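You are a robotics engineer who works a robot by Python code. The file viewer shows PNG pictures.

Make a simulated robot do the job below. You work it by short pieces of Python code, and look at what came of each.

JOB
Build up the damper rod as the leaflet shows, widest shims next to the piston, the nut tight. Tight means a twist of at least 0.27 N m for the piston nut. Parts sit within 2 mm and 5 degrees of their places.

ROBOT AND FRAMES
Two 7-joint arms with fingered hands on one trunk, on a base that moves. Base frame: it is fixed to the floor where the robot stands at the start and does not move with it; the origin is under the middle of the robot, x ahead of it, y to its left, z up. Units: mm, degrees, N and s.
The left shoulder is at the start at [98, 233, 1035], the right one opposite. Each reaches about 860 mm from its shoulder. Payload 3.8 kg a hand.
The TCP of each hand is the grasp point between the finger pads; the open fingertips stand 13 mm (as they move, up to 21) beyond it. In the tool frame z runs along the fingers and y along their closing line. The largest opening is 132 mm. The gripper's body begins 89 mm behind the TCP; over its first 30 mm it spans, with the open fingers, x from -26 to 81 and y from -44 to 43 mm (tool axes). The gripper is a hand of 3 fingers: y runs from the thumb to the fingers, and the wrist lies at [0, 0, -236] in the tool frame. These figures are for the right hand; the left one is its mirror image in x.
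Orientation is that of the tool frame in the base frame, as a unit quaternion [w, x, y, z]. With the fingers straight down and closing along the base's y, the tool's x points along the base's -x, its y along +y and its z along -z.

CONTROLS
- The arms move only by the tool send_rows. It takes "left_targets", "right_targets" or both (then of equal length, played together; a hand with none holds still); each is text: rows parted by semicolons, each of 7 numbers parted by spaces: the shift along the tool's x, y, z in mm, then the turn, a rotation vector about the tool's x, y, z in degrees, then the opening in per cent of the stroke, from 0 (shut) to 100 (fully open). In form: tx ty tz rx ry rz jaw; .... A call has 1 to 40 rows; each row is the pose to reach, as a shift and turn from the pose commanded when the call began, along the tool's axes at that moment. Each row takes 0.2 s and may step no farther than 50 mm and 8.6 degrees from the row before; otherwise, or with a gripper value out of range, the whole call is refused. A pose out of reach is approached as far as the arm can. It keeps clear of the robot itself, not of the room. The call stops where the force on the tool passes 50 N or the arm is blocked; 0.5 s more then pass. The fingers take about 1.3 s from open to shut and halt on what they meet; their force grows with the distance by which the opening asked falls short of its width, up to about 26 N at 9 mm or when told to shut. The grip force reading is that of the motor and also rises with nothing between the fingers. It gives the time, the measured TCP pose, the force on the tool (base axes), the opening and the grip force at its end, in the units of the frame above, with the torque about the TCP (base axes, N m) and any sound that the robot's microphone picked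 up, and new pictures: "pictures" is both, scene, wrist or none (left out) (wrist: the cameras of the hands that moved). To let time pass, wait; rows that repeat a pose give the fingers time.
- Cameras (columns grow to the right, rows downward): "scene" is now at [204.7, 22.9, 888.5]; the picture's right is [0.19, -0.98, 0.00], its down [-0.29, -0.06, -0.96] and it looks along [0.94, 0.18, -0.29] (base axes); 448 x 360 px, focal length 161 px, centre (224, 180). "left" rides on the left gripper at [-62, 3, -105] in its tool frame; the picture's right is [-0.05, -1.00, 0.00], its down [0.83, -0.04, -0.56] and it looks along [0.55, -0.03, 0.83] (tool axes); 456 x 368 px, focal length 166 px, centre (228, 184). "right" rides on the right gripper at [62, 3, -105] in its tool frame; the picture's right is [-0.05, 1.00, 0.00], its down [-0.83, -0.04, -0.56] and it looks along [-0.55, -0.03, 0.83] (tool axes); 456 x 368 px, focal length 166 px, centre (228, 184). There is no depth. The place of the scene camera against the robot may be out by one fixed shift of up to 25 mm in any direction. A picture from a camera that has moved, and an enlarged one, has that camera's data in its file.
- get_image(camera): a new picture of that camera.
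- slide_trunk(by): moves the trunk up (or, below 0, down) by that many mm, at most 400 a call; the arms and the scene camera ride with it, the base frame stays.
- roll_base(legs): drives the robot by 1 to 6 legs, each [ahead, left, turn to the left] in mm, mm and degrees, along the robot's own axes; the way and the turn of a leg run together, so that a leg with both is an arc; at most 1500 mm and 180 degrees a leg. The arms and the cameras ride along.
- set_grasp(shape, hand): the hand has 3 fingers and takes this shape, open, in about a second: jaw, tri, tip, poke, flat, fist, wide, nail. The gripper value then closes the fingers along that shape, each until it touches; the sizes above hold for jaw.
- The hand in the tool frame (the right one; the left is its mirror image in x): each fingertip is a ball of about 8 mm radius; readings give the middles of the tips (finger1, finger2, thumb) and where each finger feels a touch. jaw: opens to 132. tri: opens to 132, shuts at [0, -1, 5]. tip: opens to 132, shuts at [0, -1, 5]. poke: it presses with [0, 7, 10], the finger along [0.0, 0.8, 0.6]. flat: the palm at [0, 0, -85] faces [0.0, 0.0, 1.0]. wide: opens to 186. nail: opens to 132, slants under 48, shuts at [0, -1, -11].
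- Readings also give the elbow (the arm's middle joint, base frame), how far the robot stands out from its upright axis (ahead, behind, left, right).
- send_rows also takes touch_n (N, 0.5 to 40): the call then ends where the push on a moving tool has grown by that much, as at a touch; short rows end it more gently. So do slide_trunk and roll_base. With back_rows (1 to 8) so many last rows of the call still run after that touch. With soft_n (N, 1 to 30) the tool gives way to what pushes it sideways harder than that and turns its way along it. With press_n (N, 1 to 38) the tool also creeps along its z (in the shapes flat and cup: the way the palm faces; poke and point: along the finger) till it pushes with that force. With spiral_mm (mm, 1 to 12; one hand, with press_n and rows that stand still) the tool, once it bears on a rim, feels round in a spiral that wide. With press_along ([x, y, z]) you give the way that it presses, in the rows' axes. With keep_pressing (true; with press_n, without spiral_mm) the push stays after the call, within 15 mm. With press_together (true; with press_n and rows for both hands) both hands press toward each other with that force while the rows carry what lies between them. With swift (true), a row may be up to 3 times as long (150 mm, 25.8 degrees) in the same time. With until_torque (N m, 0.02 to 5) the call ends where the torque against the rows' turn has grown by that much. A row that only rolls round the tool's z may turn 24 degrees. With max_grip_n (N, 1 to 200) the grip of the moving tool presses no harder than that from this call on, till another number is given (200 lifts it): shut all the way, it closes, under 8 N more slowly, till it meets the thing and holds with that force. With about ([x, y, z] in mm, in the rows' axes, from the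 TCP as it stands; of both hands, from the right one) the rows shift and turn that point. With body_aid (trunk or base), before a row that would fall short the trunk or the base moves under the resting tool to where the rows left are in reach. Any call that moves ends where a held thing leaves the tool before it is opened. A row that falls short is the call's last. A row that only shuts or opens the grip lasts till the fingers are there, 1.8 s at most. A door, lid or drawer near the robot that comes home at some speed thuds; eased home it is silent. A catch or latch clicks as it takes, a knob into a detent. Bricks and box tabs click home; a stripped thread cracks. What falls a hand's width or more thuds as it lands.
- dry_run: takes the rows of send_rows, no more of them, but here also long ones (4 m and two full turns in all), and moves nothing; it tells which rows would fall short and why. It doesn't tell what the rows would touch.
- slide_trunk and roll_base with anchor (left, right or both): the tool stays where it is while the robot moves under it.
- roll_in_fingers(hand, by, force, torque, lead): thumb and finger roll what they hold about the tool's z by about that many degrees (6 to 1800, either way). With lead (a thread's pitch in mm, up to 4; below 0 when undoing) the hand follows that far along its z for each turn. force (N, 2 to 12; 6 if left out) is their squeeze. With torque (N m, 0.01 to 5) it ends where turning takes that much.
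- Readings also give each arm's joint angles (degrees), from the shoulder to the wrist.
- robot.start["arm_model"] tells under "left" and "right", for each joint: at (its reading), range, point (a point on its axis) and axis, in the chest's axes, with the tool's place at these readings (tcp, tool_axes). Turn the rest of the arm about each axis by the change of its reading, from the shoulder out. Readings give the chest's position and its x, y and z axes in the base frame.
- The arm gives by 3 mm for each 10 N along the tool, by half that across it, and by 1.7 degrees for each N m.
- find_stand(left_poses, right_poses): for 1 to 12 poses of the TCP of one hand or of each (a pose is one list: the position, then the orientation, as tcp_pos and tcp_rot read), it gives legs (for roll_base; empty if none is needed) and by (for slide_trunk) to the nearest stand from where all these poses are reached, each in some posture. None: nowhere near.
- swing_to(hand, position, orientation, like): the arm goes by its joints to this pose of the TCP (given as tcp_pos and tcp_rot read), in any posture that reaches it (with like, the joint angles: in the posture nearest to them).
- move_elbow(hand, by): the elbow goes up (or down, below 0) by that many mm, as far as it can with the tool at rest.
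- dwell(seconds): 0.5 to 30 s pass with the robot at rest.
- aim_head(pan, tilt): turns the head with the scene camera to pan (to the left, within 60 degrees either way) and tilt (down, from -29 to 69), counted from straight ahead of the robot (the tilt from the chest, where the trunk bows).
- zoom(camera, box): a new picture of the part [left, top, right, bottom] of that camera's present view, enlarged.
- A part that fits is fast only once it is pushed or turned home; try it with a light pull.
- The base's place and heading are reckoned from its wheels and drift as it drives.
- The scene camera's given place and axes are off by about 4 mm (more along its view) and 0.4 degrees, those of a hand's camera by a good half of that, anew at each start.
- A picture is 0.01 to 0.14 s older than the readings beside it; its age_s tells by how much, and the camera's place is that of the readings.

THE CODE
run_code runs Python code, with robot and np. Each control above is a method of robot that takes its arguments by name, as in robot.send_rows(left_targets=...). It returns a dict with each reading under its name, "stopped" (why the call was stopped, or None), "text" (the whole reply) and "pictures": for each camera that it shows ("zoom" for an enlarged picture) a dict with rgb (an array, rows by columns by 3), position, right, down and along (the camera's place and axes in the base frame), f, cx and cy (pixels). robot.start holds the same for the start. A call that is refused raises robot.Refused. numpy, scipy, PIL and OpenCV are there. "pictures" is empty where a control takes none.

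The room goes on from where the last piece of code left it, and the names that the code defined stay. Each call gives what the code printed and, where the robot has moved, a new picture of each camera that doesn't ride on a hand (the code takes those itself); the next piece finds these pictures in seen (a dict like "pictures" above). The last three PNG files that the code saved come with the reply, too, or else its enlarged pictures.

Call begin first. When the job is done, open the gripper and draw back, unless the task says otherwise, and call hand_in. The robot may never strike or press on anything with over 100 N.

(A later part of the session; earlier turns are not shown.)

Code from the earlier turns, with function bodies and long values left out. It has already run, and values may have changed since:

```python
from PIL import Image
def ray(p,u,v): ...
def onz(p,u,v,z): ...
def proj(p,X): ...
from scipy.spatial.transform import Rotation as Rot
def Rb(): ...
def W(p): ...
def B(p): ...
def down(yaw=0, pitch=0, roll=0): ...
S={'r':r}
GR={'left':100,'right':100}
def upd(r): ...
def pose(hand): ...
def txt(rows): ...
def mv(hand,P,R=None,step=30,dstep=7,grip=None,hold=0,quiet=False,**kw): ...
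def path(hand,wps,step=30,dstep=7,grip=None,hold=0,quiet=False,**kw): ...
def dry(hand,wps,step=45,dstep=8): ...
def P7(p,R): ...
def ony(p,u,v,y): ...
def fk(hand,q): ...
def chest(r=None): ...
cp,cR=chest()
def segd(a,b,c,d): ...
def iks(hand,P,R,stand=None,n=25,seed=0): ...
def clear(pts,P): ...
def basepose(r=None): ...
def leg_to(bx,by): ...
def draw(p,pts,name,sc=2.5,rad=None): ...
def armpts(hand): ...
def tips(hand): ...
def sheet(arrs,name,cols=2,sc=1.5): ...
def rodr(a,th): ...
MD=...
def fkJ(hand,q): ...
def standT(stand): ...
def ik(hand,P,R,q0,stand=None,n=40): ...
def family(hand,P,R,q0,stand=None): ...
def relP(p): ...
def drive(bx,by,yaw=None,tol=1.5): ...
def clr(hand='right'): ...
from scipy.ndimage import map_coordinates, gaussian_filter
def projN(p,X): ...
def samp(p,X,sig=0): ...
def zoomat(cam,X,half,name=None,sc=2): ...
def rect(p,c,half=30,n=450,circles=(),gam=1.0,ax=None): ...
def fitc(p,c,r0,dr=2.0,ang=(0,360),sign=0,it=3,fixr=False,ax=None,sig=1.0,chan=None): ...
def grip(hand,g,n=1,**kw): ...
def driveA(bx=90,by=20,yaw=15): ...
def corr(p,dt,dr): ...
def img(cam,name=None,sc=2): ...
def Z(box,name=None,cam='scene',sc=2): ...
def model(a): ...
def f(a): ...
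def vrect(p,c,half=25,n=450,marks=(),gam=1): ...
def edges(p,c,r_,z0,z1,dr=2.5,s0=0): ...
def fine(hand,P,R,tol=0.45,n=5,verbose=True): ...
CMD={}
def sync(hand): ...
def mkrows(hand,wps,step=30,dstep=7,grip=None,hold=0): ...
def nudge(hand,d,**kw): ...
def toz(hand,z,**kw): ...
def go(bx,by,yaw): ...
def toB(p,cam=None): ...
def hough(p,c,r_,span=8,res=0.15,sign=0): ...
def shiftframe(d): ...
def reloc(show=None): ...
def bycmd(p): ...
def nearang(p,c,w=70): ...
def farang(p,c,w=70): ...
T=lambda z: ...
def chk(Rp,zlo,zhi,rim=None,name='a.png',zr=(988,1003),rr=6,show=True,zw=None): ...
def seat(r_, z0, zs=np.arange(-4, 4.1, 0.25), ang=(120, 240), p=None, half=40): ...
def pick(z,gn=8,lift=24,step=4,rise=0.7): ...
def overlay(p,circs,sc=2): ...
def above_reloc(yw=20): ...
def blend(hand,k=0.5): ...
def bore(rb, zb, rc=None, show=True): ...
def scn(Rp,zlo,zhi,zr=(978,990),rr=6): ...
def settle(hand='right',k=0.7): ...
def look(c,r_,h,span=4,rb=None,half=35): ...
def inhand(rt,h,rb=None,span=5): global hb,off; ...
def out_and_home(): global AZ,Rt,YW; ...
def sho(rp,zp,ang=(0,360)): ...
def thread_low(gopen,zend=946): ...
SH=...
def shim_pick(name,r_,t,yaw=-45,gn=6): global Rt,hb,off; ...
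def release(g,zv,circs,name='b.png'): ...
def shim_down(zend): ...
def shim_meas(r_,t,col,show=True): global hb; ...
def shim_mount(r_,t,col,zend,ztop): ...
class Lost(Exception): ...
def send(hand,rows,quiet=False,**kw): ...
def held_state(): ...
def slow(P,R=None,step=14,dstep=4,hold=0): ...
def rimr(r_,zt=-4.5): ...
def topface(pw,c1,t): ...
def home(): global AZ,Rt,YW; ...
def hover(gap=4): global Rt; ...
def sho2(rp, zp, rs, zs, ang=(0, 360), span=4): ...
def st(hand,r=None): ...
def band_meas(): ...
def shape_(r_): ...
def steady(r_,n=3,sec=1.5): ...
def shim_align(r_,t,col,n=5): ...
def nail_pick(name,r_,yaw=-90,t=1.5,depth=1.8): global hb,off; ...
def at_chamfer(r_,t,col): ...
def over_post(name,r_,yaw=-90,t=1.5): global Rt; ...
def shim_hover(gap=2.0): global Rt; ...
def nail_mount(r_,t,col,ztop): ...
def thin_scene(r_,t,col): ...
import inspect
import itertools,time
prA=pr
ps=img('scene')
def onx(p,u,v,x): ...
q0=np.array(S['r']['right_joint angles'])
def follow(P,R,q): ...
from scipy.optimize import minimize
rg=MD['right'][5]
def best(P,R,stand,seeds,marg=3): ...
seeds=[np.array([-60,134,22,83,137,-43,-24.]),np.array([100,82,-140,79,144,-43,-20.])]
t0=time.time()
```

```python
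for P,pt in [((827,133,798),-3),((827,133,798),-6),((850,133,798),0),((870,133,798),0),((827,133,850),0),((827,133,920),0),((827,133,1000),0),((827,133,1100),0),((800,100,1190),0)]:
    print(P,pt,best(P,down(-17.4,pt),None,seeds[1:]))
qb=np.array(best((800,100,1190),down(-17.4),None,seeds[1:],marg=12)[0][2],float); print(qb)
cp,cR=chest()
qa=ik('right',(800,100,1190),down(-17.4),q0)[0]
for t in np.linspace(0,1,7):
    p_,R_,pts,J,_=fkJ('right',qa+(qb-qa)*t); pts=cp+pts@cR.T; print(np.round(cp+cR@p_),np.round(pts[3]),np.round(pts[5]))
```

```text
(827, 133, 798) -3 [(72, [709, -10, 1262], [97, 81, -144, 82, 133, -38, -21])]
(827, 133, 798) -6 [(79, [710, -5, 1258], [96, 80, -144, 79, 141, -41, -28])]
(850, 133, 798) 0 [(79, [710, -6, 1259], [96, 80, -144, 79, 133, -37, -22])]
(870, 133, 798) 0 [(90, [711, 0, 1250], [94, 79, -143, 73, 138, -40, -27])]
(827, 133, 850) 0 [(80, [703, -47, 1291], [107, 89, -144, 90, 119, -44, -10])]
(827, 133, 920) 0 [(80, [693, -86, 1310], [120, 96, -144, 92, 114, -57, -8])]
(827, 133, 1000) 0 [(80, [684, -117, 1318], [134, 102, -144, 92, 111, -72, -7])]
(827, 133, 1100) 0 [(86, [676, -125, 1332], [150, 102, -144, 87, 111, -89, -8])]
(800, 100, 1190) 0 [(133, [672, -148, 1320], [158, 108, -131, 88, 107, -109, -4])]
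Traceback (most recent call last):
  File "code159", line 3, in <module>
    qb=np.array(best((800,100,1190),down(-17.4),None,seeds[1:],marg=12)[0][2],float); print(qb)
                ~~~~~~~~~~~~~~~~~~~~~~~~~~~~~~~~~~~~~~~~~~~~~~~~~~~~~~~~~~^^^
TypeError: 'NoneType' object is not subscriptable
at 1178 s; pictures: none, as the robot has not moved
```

```python
Ph=np.array([800,100,1180.])
fam=family('right',Ph,down(-17.4),np.array([158,108,-131,88,107,-109,-4.]))
for q_,p_ in sorted(fam,key=lambda a:a[0][0]): print(np.round(q_),np.round(p_[3]))
qa=ik('right',Ph,down(-17.4),q0)[0]; print(qa)
```

```text
[  48.  106.  -16.   88.  107. -114.   -2.] [ 684. -144. 1289.]
[  52.  107.  -22.   88.  108. -113.   -2.] [ 682. -146. 1293.]
[  57.  108.  -28.   88.  108. -112.   -3.] [ 680. -147. 1297.]
[  63.  108.  -34.   89.  108. -111.   -3.] [ 680. -147. 1299.]
[  68.  109.  -40.   89.  109. -111.   -3.] [ 679. -148. 1301.]
[  74.  109.  -46.   89.  109. -111.   -3.] [ 678. -148. 1302.]
[  79.  109.  -51.   90.  109. -110.   -3.] [ 678. -149. 1304.]
[  85.  109.  -57.   90.  109. -110.   -3.] [ 677. -149. 1305.]
[  90.  109.  -63.   90.  108. -110.   -3.] [ 677. -149. 1306.]
[  96.  109.  -69.   90.  108. -110.   -3.] [ 677. -149. 1306.]
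[ 102.  109.  -74.   90.  108. -110.   -3.] [ 676. -150. 1307.]
[ 107.  109.  -80.   90.  108. -110.   -3.] [ 676. -150. 1308.]
[ 113.  109.  -86.   90.  108. -109.   -3.] [ 676. -150. 1309.]
[ 118.  109.  -92.   90.  107. -109.   -3.] [ 676. -150. 1309.]
[ 124.  109.  -97.   90.  107. -109.   -3.] [ 675. -150. 1310.]
[ 129.  109. -103.   90.  107. -109.   -3.] [ 675. -150. 1311.]
[ 135.  109. -109.   90.  107. -109.   -3.] [ 675. -151. 1311.]
[ 141.  109. -114.   90.  107. -109.   -3.] [ 674. -151. 1312.]
[ 146.  109. -120.   90.  106. -109.   -4.] [ 674. -151. 1313.]
[ 152.  109. -126.   90.  106. -109.   -4.] [ 673. -151. 1314.]
[ 157.  109. -132.   89.  106. -108.   -4.] [ 673. -151. 1315.]
[ 163.  109. -137.   89.  106. -108.   -4.] [ 672. -151. 1316.]
[ 168.  108. -143.   89.  106. -108.   -4.] [ 671. -151. 1318.]
[ 170.  108. -145.   89.  107. -107.   -4.] [ 671. -152. 1319.]
[ 174.  108. -149.   89.  107. -107.   -4.] [ 670. -152. 1320.]
[   9.73  118.27    8.29   85.02  117.74 -102.28   -7.23]
at 1178 s; pictures: none, as the robot has not moved
```

```python
r=mv('right',Ph,down(-17.4),hold=2); print(r['right_joint angles'])
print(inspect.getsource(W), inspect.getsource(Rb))
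Rw=Rb()@down(-17.4); qw=Rot.from_matrix(Rw).as_quat(); qw=[qw[3],*qw[:3]]
r=upd(robot.swing_to(hand='right',position=[float(v) for v in W(Ph)],orientation=[float(v) for v in qw],like=[150,109,-124,90,106,-109,-4]))
print(r['stopped'],r['right_joint angles']); st('right'); clr()
```

```text
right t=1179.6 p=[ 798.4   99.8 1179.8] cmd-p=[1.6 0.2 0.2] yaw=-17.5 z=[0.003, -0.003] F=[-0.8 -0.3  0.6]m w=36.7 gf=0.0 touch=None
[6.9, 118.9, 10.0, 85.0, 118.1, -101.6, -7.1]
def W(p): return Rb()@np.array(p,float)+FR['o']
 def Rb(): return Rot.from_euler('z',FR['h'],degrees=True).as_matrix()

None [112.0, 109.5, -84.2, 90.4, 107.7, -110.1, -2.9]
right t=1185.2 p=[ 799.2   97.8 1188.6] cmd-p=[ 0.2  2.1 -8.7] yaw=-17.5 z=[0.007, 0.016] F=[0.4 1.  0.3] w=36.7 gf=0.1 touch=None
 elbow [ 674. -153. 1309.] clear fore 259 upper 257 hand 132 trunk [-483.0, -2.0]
at 1185 s; pictures: scene
```

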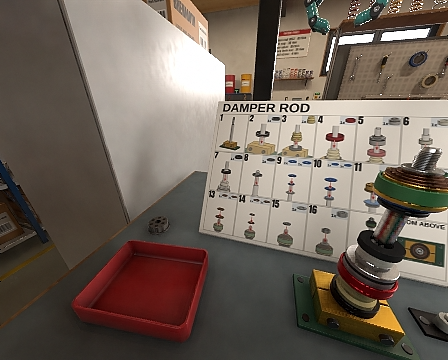

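```python
settle(); YN=-137.4; Rt=down(YN)
r=mv('right',(850,130,1130),Rt,hold=2,grip=24); print(r['right_joint angles']); clr()
for z in (1080,1030,980):
    r=mv('right',(850,130,z),Rt,step=15,hold=1,quiet=True,touch_n=5); print(z,r['stopped'],r['right_joint angles'],np.round(pose('right')[0])); c_=clr()
    if r['stopped'] or c_<75: break
pr=img('right'); Image.fromarray(pr['rgb']).resize((912,736)).save('a.png')
```

```text
right t=1190.7 p=[ 851.2  131.7 1128.1] cmd-p=[-1.2 -1.7  1.9] yaw=-137.1 z=[0.01, 0.022] F=[ 0.3  0.2 -0.2]m w=32.0 gf=0.1 touch=None
[106.5, 103.2, -91.6, 80.6, 106.6, -98.3, 109.4]
 elbow [ 687. -118. 1307.] clear fore 248 upper 246 hand 121 trunk [-484.0, -3.0]
1080 None [100.9, 104.3, -93.6, 84.5, 107.2, -90.2, 110.0] [ 852.  131. 1080.]
 elbow [ 688. -125. 1299.] clear fore 237 upper 240 hand 106 trunk [-484.0, -3.0]
1030 None [95.4, 104.1, -95.7, 87.2, 107.4, -82.8, 110.5] [ 850.  130. 1030.]
 elbow [ 690. -125. 1292.] clear fore 218 upper 233 hand 103 trunk [-484.0, -3.0]
980 None [89.8, 102.6, -97.7, 88.5, 107.5, -74.7, 110.9] [850. 131. 980.]
 elbow [ 695. -119. 1283.] clear fore 180 upper 223 hand 102 trunk [-484.0, -3.0]
at 1199 s; pictures: scene, a.png
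```

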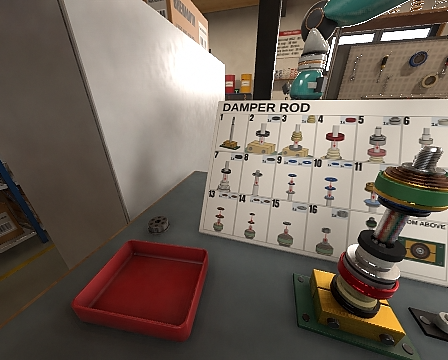

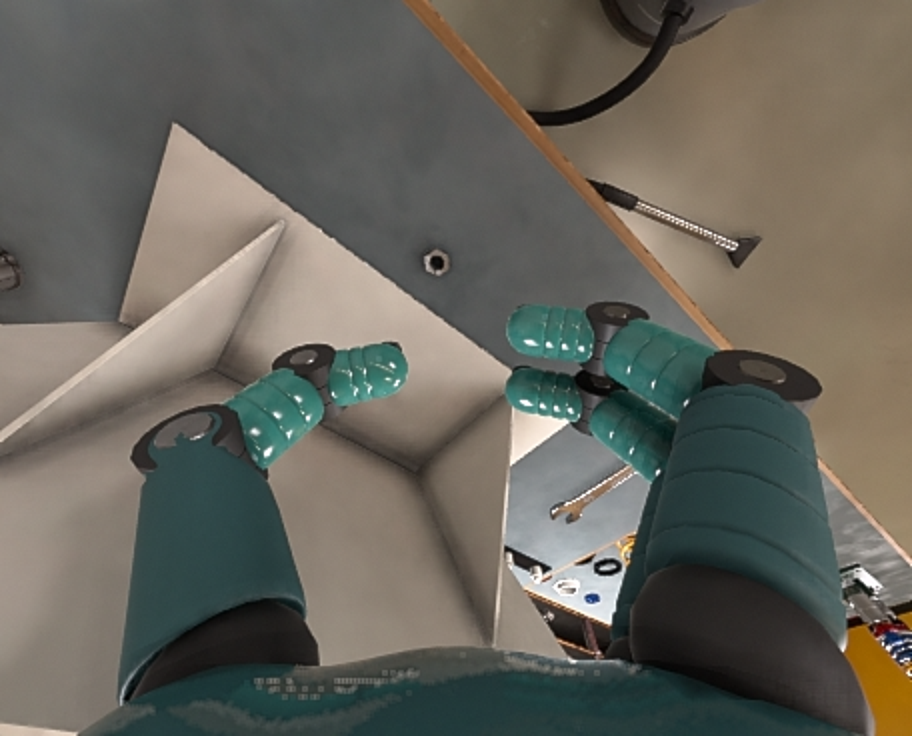

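```python
def eup(by=40):
    r=upd(robot.move_elbow(hand='right',by=by)); print('  eup',r['stopped'],r['right_joint angles'],[l for l in r['text'].split('\n') if 'elbow' in l and not l.startswith(('left_','right_'))]); return clr()
for P in ((848,132,930),(845,133,890),(842,133,860)):
    r=mv('right',P,Rt,step=15,hold=1,quiet=True,touch_n=5); print(P,r['stopped'],r['right_joint angles'],np.round(pose('right')[0])); c_=clr()
    if r['stopped'] or c_<70: break
    eup(30)
st('right')
pw=zoomat('right',(826.5,132.7,810),30); sheet([rect(pw,np.array([826.5,132.7,810.5]),20),img('right')['rgb']],'a.png',2,1)
```

```text
(848, 132, 930) None [84.2, 100.1, -99.5, 88.8, 107.2, -66.8, 111.5] [847. 132. 929.]
 elbow [ 700. -108. 1272.] clear fore 140 upper 210 hand 100 trunk [-484.0, -3.0]
  eup None [111.4, 96.9, -133.6, 87.8, 113.8, -60.3, 108.7] []
 elbow [ 696.  -91. 1300.] clear fore 140 upper 237 hand 100 trunk [-484.0, -3.0]
(845, 133, 890) None [100.6, 95.4, -126.8, 87.7, 112.9, -55.8, 109.5] [846. 132. 890.]
 elbow [ 704.  -80. 1282.] clear fore 114 upper 218 hand 99 trunk [-484.0, -3.0]
  eup None [110.9, 93.4, -140.2, 87.6, 117.2, -52.4, 107.5] []
 elbow [ 701.  -69. 1295.] clear fore 114 upper 231 hand 99 trunk [-484.0, -3.0]
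(842, 133, 860) None [100.6, 91.6, -133.4, 87.1, 116.1, -49.0, 108.7] [841. 131. 858.]
 elbow [ 705.  -61. 1280.] clear fore 96 upper 216 hand 94 trunk [-484.0, -3.0]
  eup None [107.9, 87.6, -146.1, 86.3, 123.3, -44.6, 105.1] []
 elbow [ 702.  -43. 1295.] clear fore 96 upper 231 hand 94 trunk [-484.0, -3.0]
right t=1209.8 p=[841.4 131.6 857.8] cmd-p=[0.3 0.8 1.4] yaw=-137.3 z=[-0.0, 0.006] F=[-0.3  0.4  1.1] w=32.0 gf=0.1 touch=None
at 1210 s; pictures: scene, a.png
```

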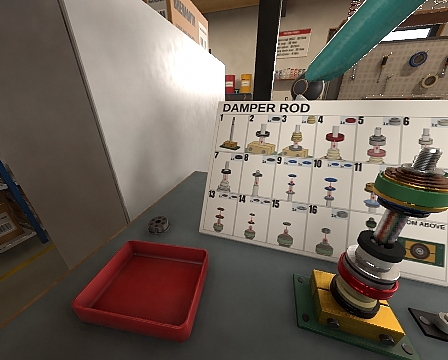

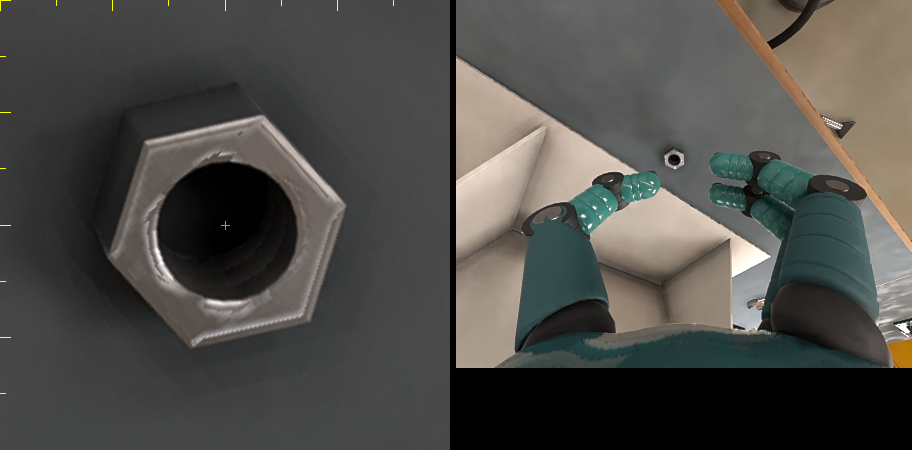

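```python
import cv2
def armview(name='a.png'):
    A=armpts('right'); pz=robot.zoom(camera='scene',box=[270,0,420,120]); pz=pz['pictures']['zoom']
    pz=dict(pz); 
    if np.linalg.norm(pz['position']-img('scene')['position'])>5:
        pz['position']=B(pz['position'])
        for k in('right','down','along'): pz[k]=Rb().T@np.array(pz[k])
    im=pz['rgb'].copy(); d=A[5]-A[4]; d/=np.linalg.norm(d)
    for s_ in np.arange(0,200,20):
        X=A[5]-d*s_; n=np.cross(d,X-pz['position']); n/=np.linalg.norm(n)
        for k,col in ((0,(255,0,255)),(30,(255,255,0)),(-30,(255,255,0)),(40,(255,0,0)),(-40,(255,0,0))):
            u,v=proj(pz,X+k*n); cv2.circle(im,(int(u),int(v)),2,col,-1)
    Image.fromarray(im).save(name)
armview()
```

```text
at 1210 s; pictures: a.png
```

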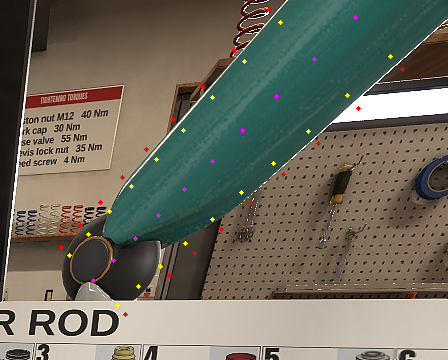

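```python
def hexfit(p,c0,af=18.6,ang=None,rng=4):
    # fit the top face's hexagon: returns centre, across-flats, corner angle (bench)
    from scipy.ndimage import map_coordinates
    best_=None; c0=np.array(c0,float); g=np.arange(-18,18.01,0.1); X,Y=np.meshgrid(g,g,indexing='ij')
    v=np.sqrt(samp(p,np.stack([c0[0]+X,c0[1]+Y,c0[2]+0*X],-1),0.8)+4).mean(-1); v=gaussian_filter(v,1.5); gx,gy=np.gradient(v)
    def sc(x):
        t=0
        for k in range(6):
            a=np.radians(x[3]+30+60*k); n=np.array([np.cos(a),np.sin(a)]); e=np.array([-n[1],n[0]])
            P=x[:2]+n*x[2]/2+e*np.linspace(-4.2,4.2,12)[:,None]; ij=((P+18)/0.1).T
            t+=np.sqrt(np.abs(map_coordinates(gx,ij,order=1)*n[0]+map_coordinates(gy,ij,order=1)*n[1]).mean())
        return -t
    cands=[np.array([a,b,af,c]) for a in np.arange(-rng,rng+.1,0.7) for b in np.arange(-rng,rng+.1,0.7) for c in ([ang] if ang is not None else range(0,60,8))]
    cands.sort(key=sc); o=min((minimize(sc,c,method='Nelder-Mead',options={'initial_simplex':np.vstack([c,c+np.diag([.3,.3,.3,2])]),'xatol':0.02}) for c in cands[:3]),key=lambda o:o.fun)
    return np.r_[c0[:2]+o.x[:2],c0[2]],o.x[2],o.x[3]
def hexdraw(p,h,half=18,extra=()):
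    a=rect(p,h[0],half,circles=list(extra)).copy(); s_=a.shape[0]/(2*half)
    for k in range(6):
        t=np.radians(h[2]+60*k); R_=h[1]/np.sqrt(3); cv2.circle(a,(int(a.shape[1]/2-s_*R_*np.sin(t)),int(a.shape[0]/2-s_*R_*np.cos(t))),3,(255,0,255),-1)
    return a
h0=hexfit(pw,(826,132.5,810),ang=42.6); print(h0)
r=mv('right',(830,132.5,835),Rt,step=10,hold=1,quiet=True,touch_n=5); print(r['stopped']); clr(); eup(30)
r=mv('right',(826,132.5,818),Rt,step=8,hold=2,quiet=True,touch_n=4); print(r['stopped']); clr(); eup(30); settle(k=0.5); st('right')
pw1=zoomat('right',(826,132.5,810),30); h1=hexfit(pw1,(826,132.5,810),ang=42.6); print(h1)
sheet([hexdraw(pw,h0),hexdraw(pw1,h1),pw1['rgb']],'a.png',3,0.9)
```

```text
(array([825.73, 132.4 , 810.  ]), np.float64(18.981820998112582), np.float64(42.47517950932785))
None
 elbow [ 706.  -42. 1283.] clear fore 78 upper 219 hand 83 trunk [-484.0, -3.0]
  eup None [105.3, 85.6, -146.8, 87.7, 123.5, -40.2, 106.7] []
 elbow [ 704.  -33. 1288.] clear fore 78 upper 224 hand 83 trunk [-484.0, -3.0]
None
 elbow [ 707.  -33. 1275.] clear fore 68 upper 211 hand 79 trunk [-484.0, -3.0]
  eup None [101.9, 84.1, -145.5, 87.5, 123.6, -37.7, 107.3] []
 elbow [ 706.  -25. 1279.] clear fore 68 upper 216 hand 79 trunk [-484.0, -3.0]
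right t=1214.7 p=[825.5 132.3 817.6] cmd-p=[0.1 0.1 0.1] yaw=-137.3 z=[-0.0, 0.006] F=[-0.1  0.1 -0. ]m w=32.0 gf=0.0 touch=None
(array([825.36, 133.29, 810.  ]), np.float64(19.048545767476657), np.float64(42.680373450714455))
at 1215 s; pictures: scene, a.png
```

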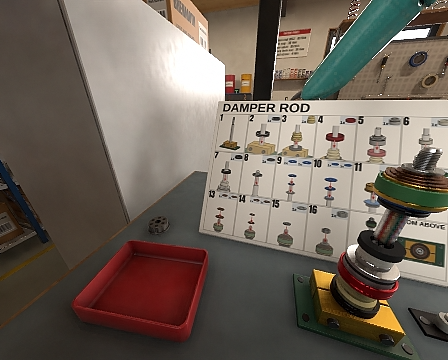

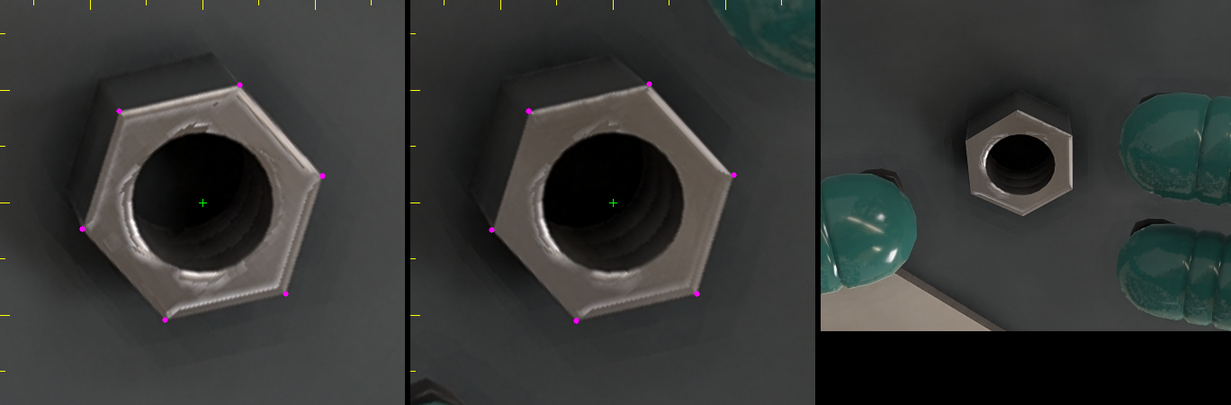

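```python
Pn=np.r_[(h1[0]-Rt@[0.5,0.9,0])[:2],805]
r=mv('right',Pn,Rt,step=5,hold=2,quiet=True,touch_n=3); print(r['stopped']); clr(); eup(30); st('right')
r=mv('right',np.r_[Pn[:2],800],Rt,step=2,hold=2,touch_n=2.5); clr()
pw2=zoomat('right',(826,132.5,810),30); h2=hexfit(pw2,h1[0],ang=42.6,rng=2); P_,R_=pose('right'); print(h2,R_.T@(h2[0]-P_))
sheet([hexdraw(pw2,h2),pw2['rgb']],'a.png',2,1)
```

```text
None
 elbow [ 708.  -25. 1270.] clear fore 63 upper 205 hand 80 trunk [-484.0, -3.0]
  eup None [100.2, 82.3, -145.9, 87.0, 124.7, -35.8, 107.6] []
 elbow [ 707.  -16. 1274.] clear fore 62 upper 210 hand 80 trunk [-484.0, -3.0]
right t=1217.3 p=[823.5 133.6 806.4] cmd-p=[ 0.5 -0.1 -0.9] yaw=-137.6 z=[0.002, -0.001] F=[ 0.3 -0.3 -0.3] w=32.0 gf=0.1 touch=None
  ! right hand out of reach, approached as far as the arm can: row 1
right t=1218.4 p=[825.5 132.8 800. ] cmd-p=[-1.1  0.8  0. ] yaw=-137.6 z=[0.002, -0.001] F=[-0.2  0.4  0.3]m w=32.0 gf=0.1 touch=None
 elbow [ 709.  -19. 1266.] clear fore 61 upper 202 hand 83 trunk [-484.0, -3.0]
(array([826.55, 132.56, 810.  ]), np.float64(18.863318982052363), np.float64(42.34192073504209)) [  0.67   0.91 -10.  ]
at 1218 s; pictures: scene, a.png
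```

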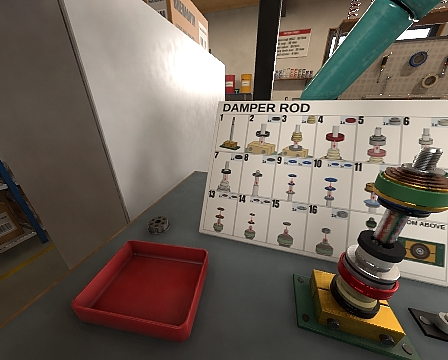

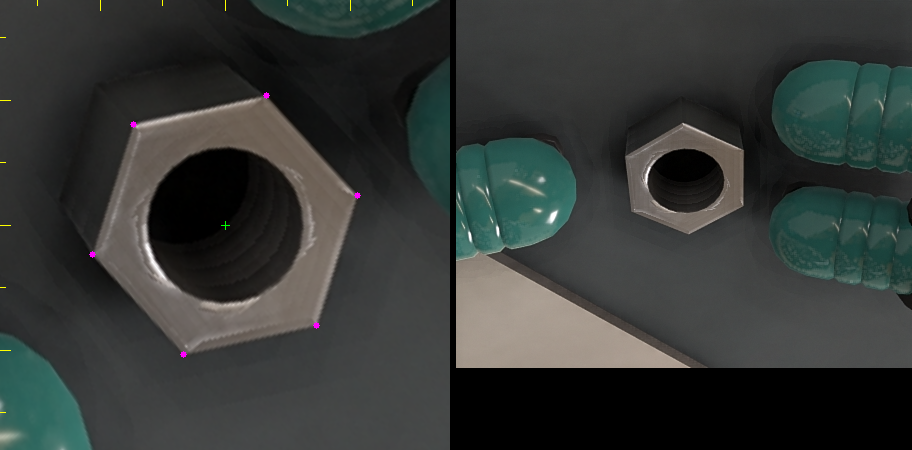

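```python
r=send('right',[[0,0,0,0,0,0,GR['right']]]*10,press_n=3); clr()
if not r.get('right_touch'): r=send('right',[[0,0,0,0,0,0,GR['right']]]*5,press_n=3); clr()
pw2=zoomat('right',(826,132.5,810),30); h2=hexfit(pw2,h1[0],ang=42.6,rng=2); P_,R_=pose('right'); print(h2,R_.T@(h2[0]-P_),r['right_fingertips'])
```

```text
right t=1220.6 p=[824.9 133.5 796.9] cmd-p=[-0.1 -0.3  0. ] yaw=-137.6 z=[0.002, -0.001] F=[-0.1 -0.4  2.3]m w=32.1 gf=0.1 touch=[[10.0, 19.1, -3.6], [-11.9, 19.1, -3.1], [0.1, -24.7, -2.7]]
 elbow [ 709.  -18. 1265.] clear fore 61 upper 201 hand 84 trunk [-484.0, -3.0]
(array([825.65, 132.73, 810.  ]), np.float64(19.063651414514464), np.float64(42.37272296411004)) [  0.02   1.13 -13.1 ] [[11.8, 24.3, -11.7], [-12.0, 24.0, -10.8], [-0.9, -25.0, -12.0]]
at 1221 s; pictures: scene, 1628_zoom.png
```

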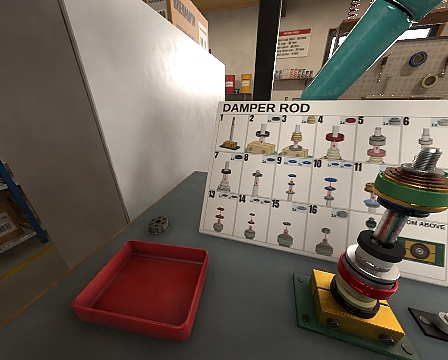

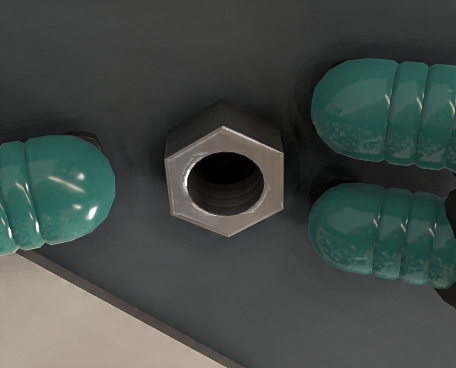

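```python
r=send('right',[[0,0,0,0,0,0,0]]*5,press_n=2.5,max_grip_n=5); print(r['right_fingertips']); clr()
def nuthand(ang=None,zt=-13.0):
    P_,R_=CMD['right']; pw=bycmd(zoomat('right',P_+R_@[0,0,zt],28)); yw=np.degrees(np.arctan2(-R_[0,1],R_[1,1]))
    h=hexfit(pw,P_+R_@[0,1,zt],af=19,ang=(yw+180)%60,rng=2); b=fitc(pw,h[0],6.2,0.6)
    print(' nut tool',R_.T@(h[0]-P_),'af',round(h[1],2),'ang',round(h[2]-(yw+180)%60,1),'bore',R_.T@(b[0]-P_),b[1:]); return h,pw
h3,pw3=nuthand(); sheet([hexdraw(pw3,h3),pw3['rgb']],'a.png',2,1)
```

```text
right t=1222.1 p=[823.7 133.6 795.6] cmd-p=[ 1.1 -0.3  0. ] yaw=-137.6 z=[0.002, -0.001] F=[ 0.1 -0.2  2.1]m w=12.3 gf=4.8 touch=[[6.7, 9.0, -8.0], [-6.3, 9.3, -9.2], [-0.1, -10.8, -12.9]]
[[11.8, 12.0, -11.2], [-12.1, 12.5, -11.2], [-0.1, -16.3, -13.3]]
 elbow [ 709.  -18. 1265.] clear fore 60 upper 200 hand 84 trunk [-484.0, -3.0]
 nut tool [ -0.56   0.16 -13.  ] af 19.16 ang -1.3 bore [ -0.6    0.18 -13.  ] (np.float64(6.27), 1.0)
at 1222 s; pictures: scene, a.png
```

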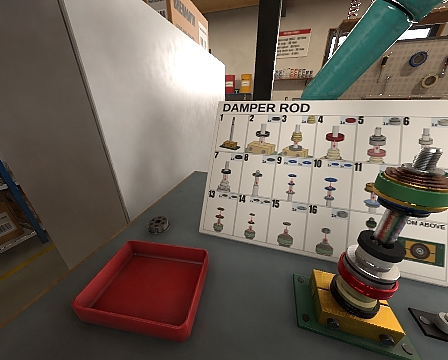

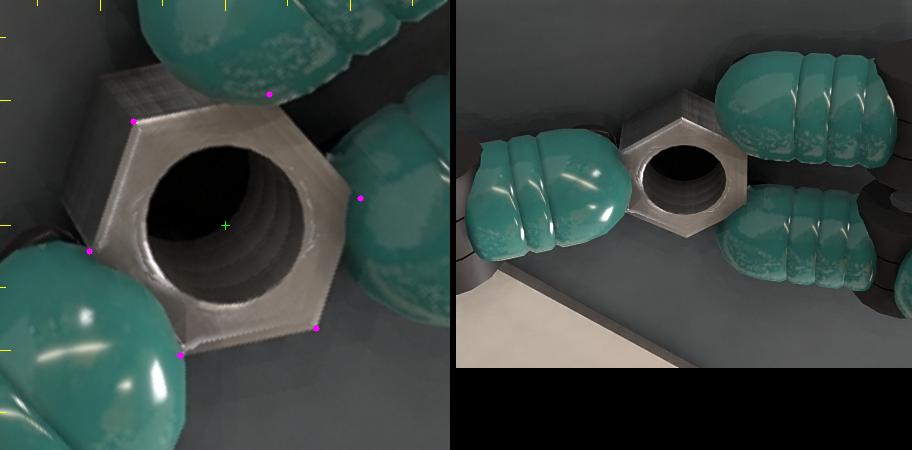

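```python
r=nudge('right',(0,0,6),step=1.5,hold=2)
for i in range(3):
    r=upd(robot.dwell(seconds=1.5)); st('right'); h3,pw3=nuthand()
print(r['right_fingertips']); clr()
sheet([hexdraw(pw3,h3),pw3['rgb']],'a.png',2,1)
```

```text
right t=1223.5 p=[825.3 133.7 801.3] cmd-p=[-0.5 -0.4  0.3] yaw=-137.6 z=[0.002, -0.001] F=[-0.1 -0.2 -0.3]m w=11.8 gf=4.8 touch=[[5.8, 8.1, -8.1], [-5.6, 7.9, -9.1], [0.1, -10.7, -12.6]]
right t=1225.0 p=[825.3 133.7 801.2] cmd-p=[-0.3 -0.2  0.3] yaw=-137.6 z=[0.002, -0.001] F=[ 0.  -0.1 -0.1]m w=11.8 gf=4.9 touch=[[6.9, 8.9, -8.5], [-5.8, 7.5, -8.7], [-0.7, -9.9, -12.0]]
 nut tool [ -0.55   0.19 -13.  ] af 19.18 ang -1.8 bore [ -0.54   0.25 -13.  ] (np.float64(6.3), 0.97)
right t=1226.5 p=[825.2 133.6 801.2] cmd-p=[-0.2 -0.2  0.3] yaw=-137.6 z=[0.002, -0.001] F=[ 0.1 -0.1 -0. ]m w=11.8 gf=4.7 touch=[[6.2, 7.9, -7.8], [-6.2, 7.6, -9.0], [0.1, -9.6, -12.1]]
 nut tool [ -0.56   0.19 -13.  ] af 19.18 ang -1.8 bore [ -0.53   0.25 -13.  ] (np.float64(6.3), 1.0)
right t=1228.0 p=[825.2 133.5 801.2] cmd-p=[-0.2 -0.1  0.3] yaw=-137.6 z=[0.002, -0.001] F=[-0.1  0.  -0.5]m w=11.6 gf=4.9 touch=[[6.7, 7.9, -7.6], [-5.9, 7.5, -7.4], [0.0, -10.1, -11.5]]
 nut tool [ -0.55   0.19 -13.  ] af 19.18 ang -1.8 bore [ -0.53   0.24 -13.  ] (np.float64(6.3), 0.98)
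[[11.8, 12.0, -11.2], [-12.1, 12.5, -11.2], [0.0, -17.3, -12.7]]
 elbow [ 712.  -34. 1259.] clear fore 63 upper 195 hand 83 trunk [-484.0, -3.0]
at 1228 s; pictures: scene, a.png
```

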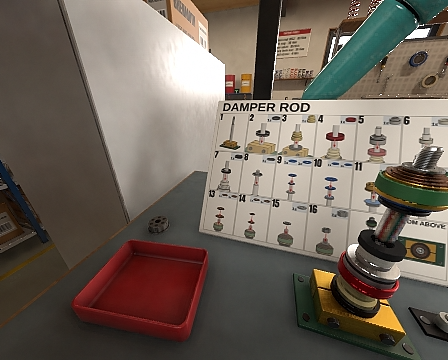

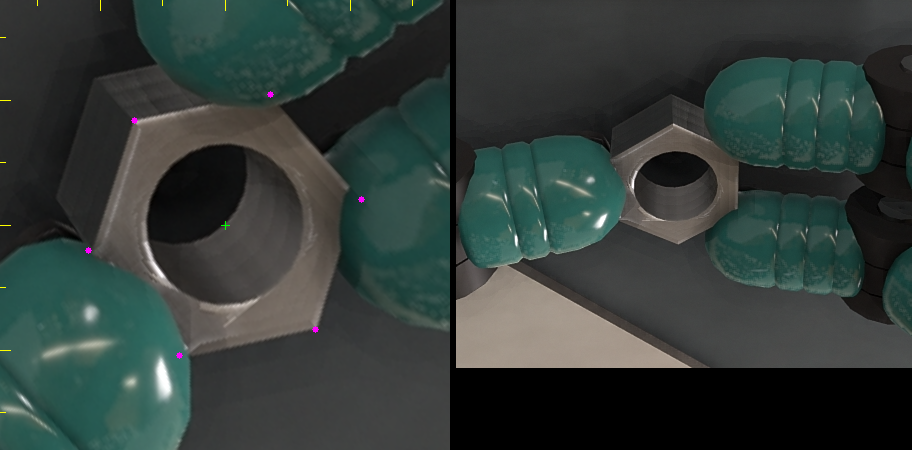

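```python
for P in ((832,133,815),(842,133,840),(850,130,900),(850,130,1000),(850,130,1140)):
    r=mv('right',P,Rt,step=8 if P[2]<850 else 12,hold=1,quiet=True); print(P,r['stopped'],r['right_touch']); c_=clr()
    if r['stopped'] or c_<58: break
settle(); h3,pw3=nuthand(); st('right'); print(r['right_joint angles'])
sheet([hexdraw(pw3,h3),pw3['rgb']],'a.png',2,1)
```

```text
(832, 133, 815) None [[6.2, 7.7, -6.7], [-5.9, 7.2, -7.0], [0.4, -10.0, -12.0]]
 elbow [ 711.  -45. 1260.] clear fore 71 upper 195 hand 86 trunk [-484.0, -3.0]
(842, 133, 840) None [[6.3, 7.0, -7.6], [-5.9, 6.7, -7.9], [-0.4, -10.2, -12.0]]
 elbow [ 710.  -64. 1260.] clear fore 87 upper 196 hand 94 trunk [-484.0, -3.0]
(850, 130, 900) None [[5.4, 7.0, -6.3], [-6.1, 8.5, -7.8], [0.2, -10.6, -11.4]]
 elbow [ 703.  -88. 1278.] clear fore 124 upper 214 hand 103 trunk [-484.0, -3.0]
(850, 130, 1000) None [[6.8, 6.8, -7.5], [-6.2, 6.7, -7.6], [0.0, -9.3, -12.0]]
 elbow [ 692. -115. 1295.] clear fore 198 upper 235 hand 103 trunk [-484.0, -3.0]
(850, 130, 1140) None [[5.3, 8.4, -7.5], [-6.4, 7.0, -6.9], [0.2, -9.4, -11.7]]
 elbow [ 686. -107. 1319.] clear fore 259 upper 257 hand 128 trunk [-484.0, -3.0]
 nut tool [  0.39   2.39 -13.  ] af 19.04 ang 1.4 bore [ -0.35   1.66 -13.  ] (np.float64(5.86), 0.72)
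right t=1239.2 p=[ 853.3  132.6 1138.6] cmd-p=[-0.6 -0.5  0.2] yaw=-137.6 z=[-0.001, -0.002] F=[-0.1 -0.  -0.2]m w=11.0 gf=5.0 touch=[[5.7, 8.2, -7.6], [-6.3, 6.5, -6.8], [0.8, -9.6, -11.8]]
[118.2, 100.9, -104.4, 77.3, 108.0, -99.4, 108.3]
at 1239 s; pictures: scene, a.png
```

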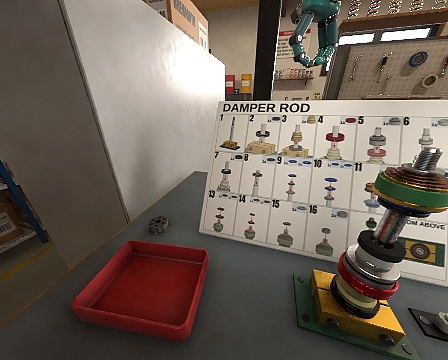

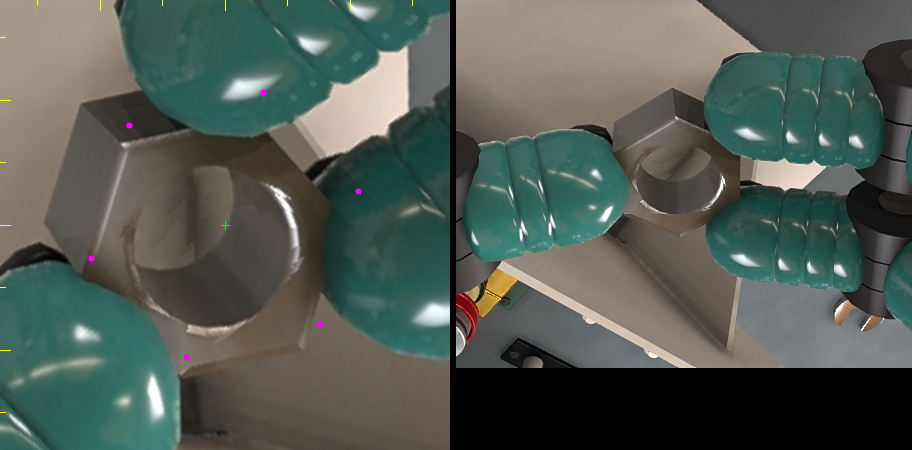

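```python
P_=CMD['right'][0]
pz=zoomat('scene',P_+[0,0,8],40); Image.fromarray(pz['rgb']).resize((896,720),Image.BICUBIC).save('b.png')
for i in range(3):
    r=upd(robot.dwell(seconds=2)); st('right'); pw=zoomat('right',P_+[0,0,13],28)
Image.fromarray(pw['rgb']).resize((912,736),Image.BICUBIC).save('a.png')
```

```text
right t=1241.2 p=[ 853.3  132.6 1138.6] cmd-p=[-0.6 -0.5  0.2] yaw=-137.6 z=[-0.001, -0.002] F=[-0.   0.1 -0.2]m w=11.0 gf=4.7 touch=[[7.2, 8.3, -8.7], [-6.0, 7.2, -6.8], [-0.2, -10.0, -11.7]]
right t=1243.2 p=[ 853.3  132.6 1138.6] cmd-p=[-0.6 -0.5  0.2] yaw=-137.6 z=[-0.001, -0.002] F=[-0.2  0.1 -0.1]m w=11.0 gf=5.2 touch=[[6.1, 7.6, -8.4], [-6.2, 6.6, -7.3], [0.2, -9.9, -11.7]]
right t=1245.2 p=[ 853.3  132.6 1138.6] cmd-p=[-0.6 -0.5  0.2] yaw=-137.6 z=[-0.001, -0.002] F=[ 0. -0. -0.]m w=11.0 gf=5.0 touch=[[6.0, 8.3, -7.4], [-6.4, 6.9, -7.6], [0.5, -9.9, -11.8]]
at 1245 s; pictures: scene, b.png, a.png
```

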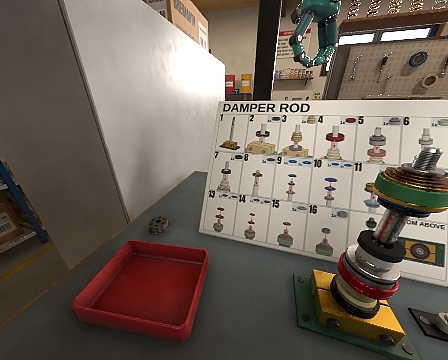

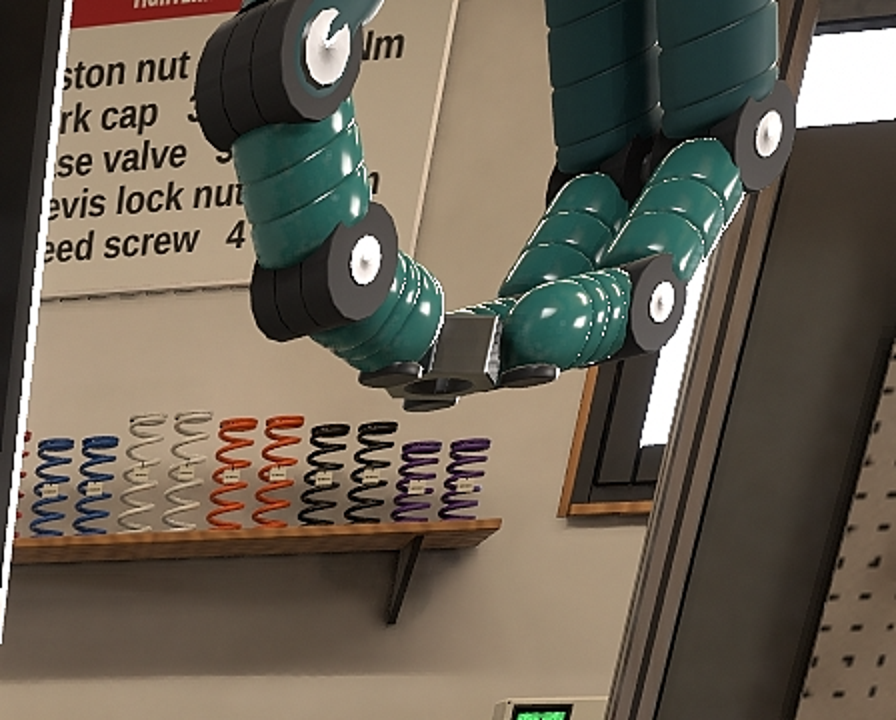

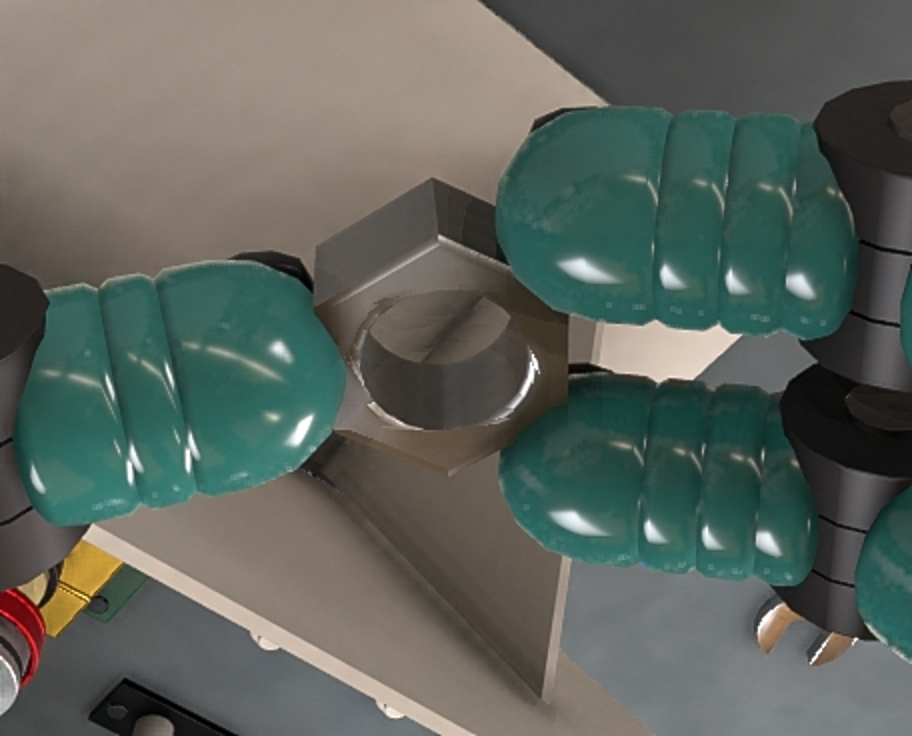

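```python
slow((640,60,1145),down(-120),step=12,hold=1); clr(); st('right')
r=upd(robot.roll_base(legs=[leg_to(52,28)],anchor='right')); print(r['stopped'],basepose()); sync('right'); st('right')
if not r['stopped']:
    slow((590,-20,1145),down(-110),step=12,hold=1)
    r=upd(robot.roll_base(legs=[[0,0,float(15.7-basepose()[2])]],anchor='right')); print(r['stopped'],basepose())
r=upd(robot.aim_head(pan=-8,tilt=25)); upd(robot.dwell(seconds=0.5))
for hd in('left','right'): sync(hd)
st('right'); print(S['r']['right_joint angles'])
```

```text
elbow [ 651. -217. 1273.] clear fore 257 upper 258 hand 135 trunk [-484.0, -3.0]
right t=1250.2 p=[ 638.6   59.5 1148.8] cmd-p=[ 0.8  0.3 -2.3] yaw=-120.1 z=[-0.004, 0.0] F=[-0.  -0.3  0.9] w=11.0 gf=5.0 touch=[[5.0, 6.8, -6.8], [-5.5, 6.7, -8.1], [0.2, -9.7, -11.9]]
None [49.3  30.75 63.  ]
right t=1253.6 p=[ 638.1   61.7 1147.8] cmd-p=[0. 0. 0.] yaw=-120.0 z=[0.0, 0.004] F=[-0.2  0.9 -0.7] w=11.0 gf=4.8 touch=[[6.2, 8.2, -7.0], [-5.5, 7.2, -7.7], [-0.3, -9.3, -11.9]]
None [55.5  31.42 16.3 ]
right t=1265.0 p=[ 588.9  -16.  1154.2] cmd-p=[0. 0. 0.] yaw=-109.5 z=[0.012, -0.0] F=[-0.5  0.2 -0.1]m w=10.5 gf=4.7 touch=[[6.2, 8.2, -7.6], [-6.3, 6.9, -8.2], [0.0, -10.1, -11.8]]
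[114.5, 58.8, -85.6, 80.2, 113.3, -96.4, 81.4]
at 1265 s; pictures: scene
```

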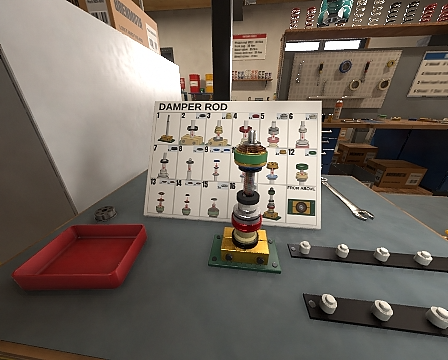

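```python
print({k:np.round(v,1).tolist() for k,v in SH.items()})
Rt=down(-90)
slow((470,-90,1000),Rt,step=14); slow((446,-100,860),Rt,step=12,hold=2); settle(); st('right')
pr=img('right'); P_=CMD['right'][0]
sheet([rect(pr,np.array([446,-100,822.]),90),zoomat('scene',P_-[0,0,15],60)['rgb']],'a.png',2,1.3)
```

```text
{'c3': [533.5, -39.0, 29.0], 'c1': [535.2, -104.8, 41.0], 'c4': [537.0, -171.5, 23.0], 'c2': [538.0, -238.8, 35.0], 'grey': [539.2, -303.8, 34.0], 'b2': [437.6, -40.0, 33.0], 'b4': [439.2, -106.8, 45.0], 'b1': [440.4, -173.6, 27.0], 'b3': [441.6, -240.4, 39.0], 'silver': [446.1, -307.0, 25.0]}
right t=1273.4 p=[ 444.5 -100.8  864.5] cmd-p=[ 0.3  0.2 -0.8] yaw=-89.9 z=[0.016, 0.001] F=[ 0.1  0.2 -0.1]m w=10.5 gf=5.3 touch=[[6.8, 6.9, -7.3], [-5.8, 6.6, -8.2], [0.4, -10.5, -11.4]]
at 1273 s; pictures: scene, a.png
```

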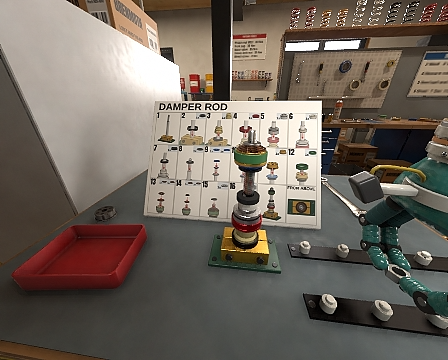

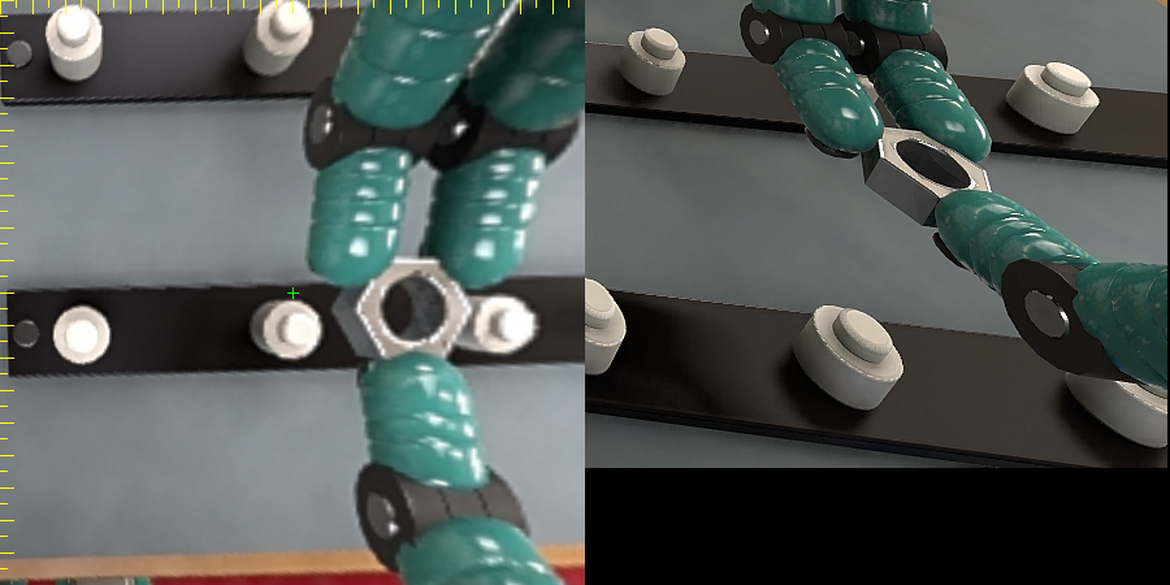

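```python
mv('right',(434.5,-100.5,842),Rt,step=6,hold=2,quiet=True); settle(); st('right')
pw=bycmd(zoomat('right',(434.5,-100.5,822),22))
c=fitc(pw,hough(pw,(434.5,-100.5,818.3),9,4),9,0.6,ang=nearang(pw,(434.5,-100.5,818.3),100)); print('shoulder',c)
P_,R_=CMD['right']; pn=bycmd(zoomat('right',P_+[0,0,10],17))
Image.fromarray(pn['rgb']).resize((1368,1104),Image.BICUBIC).save('b.png')
sheet([rect(pw,c[0],15,circles=[c[:2]]),zoomat('scene',P_-[0,0,8],35)['rgb']],'a.png',2,1.3)
```

```text
right t=1275.3 p=[ 434.  -100.8  843. ] cmd-p=[ 0.1  0.1 -0.2] yaw=-89.9 z=[0.004, 0.001] F=[ 0.2 -0.1 -0.2]m w=10.5 gf=4.7 touch=[[7.2, 7.6, -6.9], [-5.9, 7.2, -7.0], [-0.2, -9.6, -10.2]]
shoulder (array([ 435.6 , -102.18,  818.3 ]), np.float64(8.68), 0.76)
at 1275 s; pictures: scene, b.png, a.png
```

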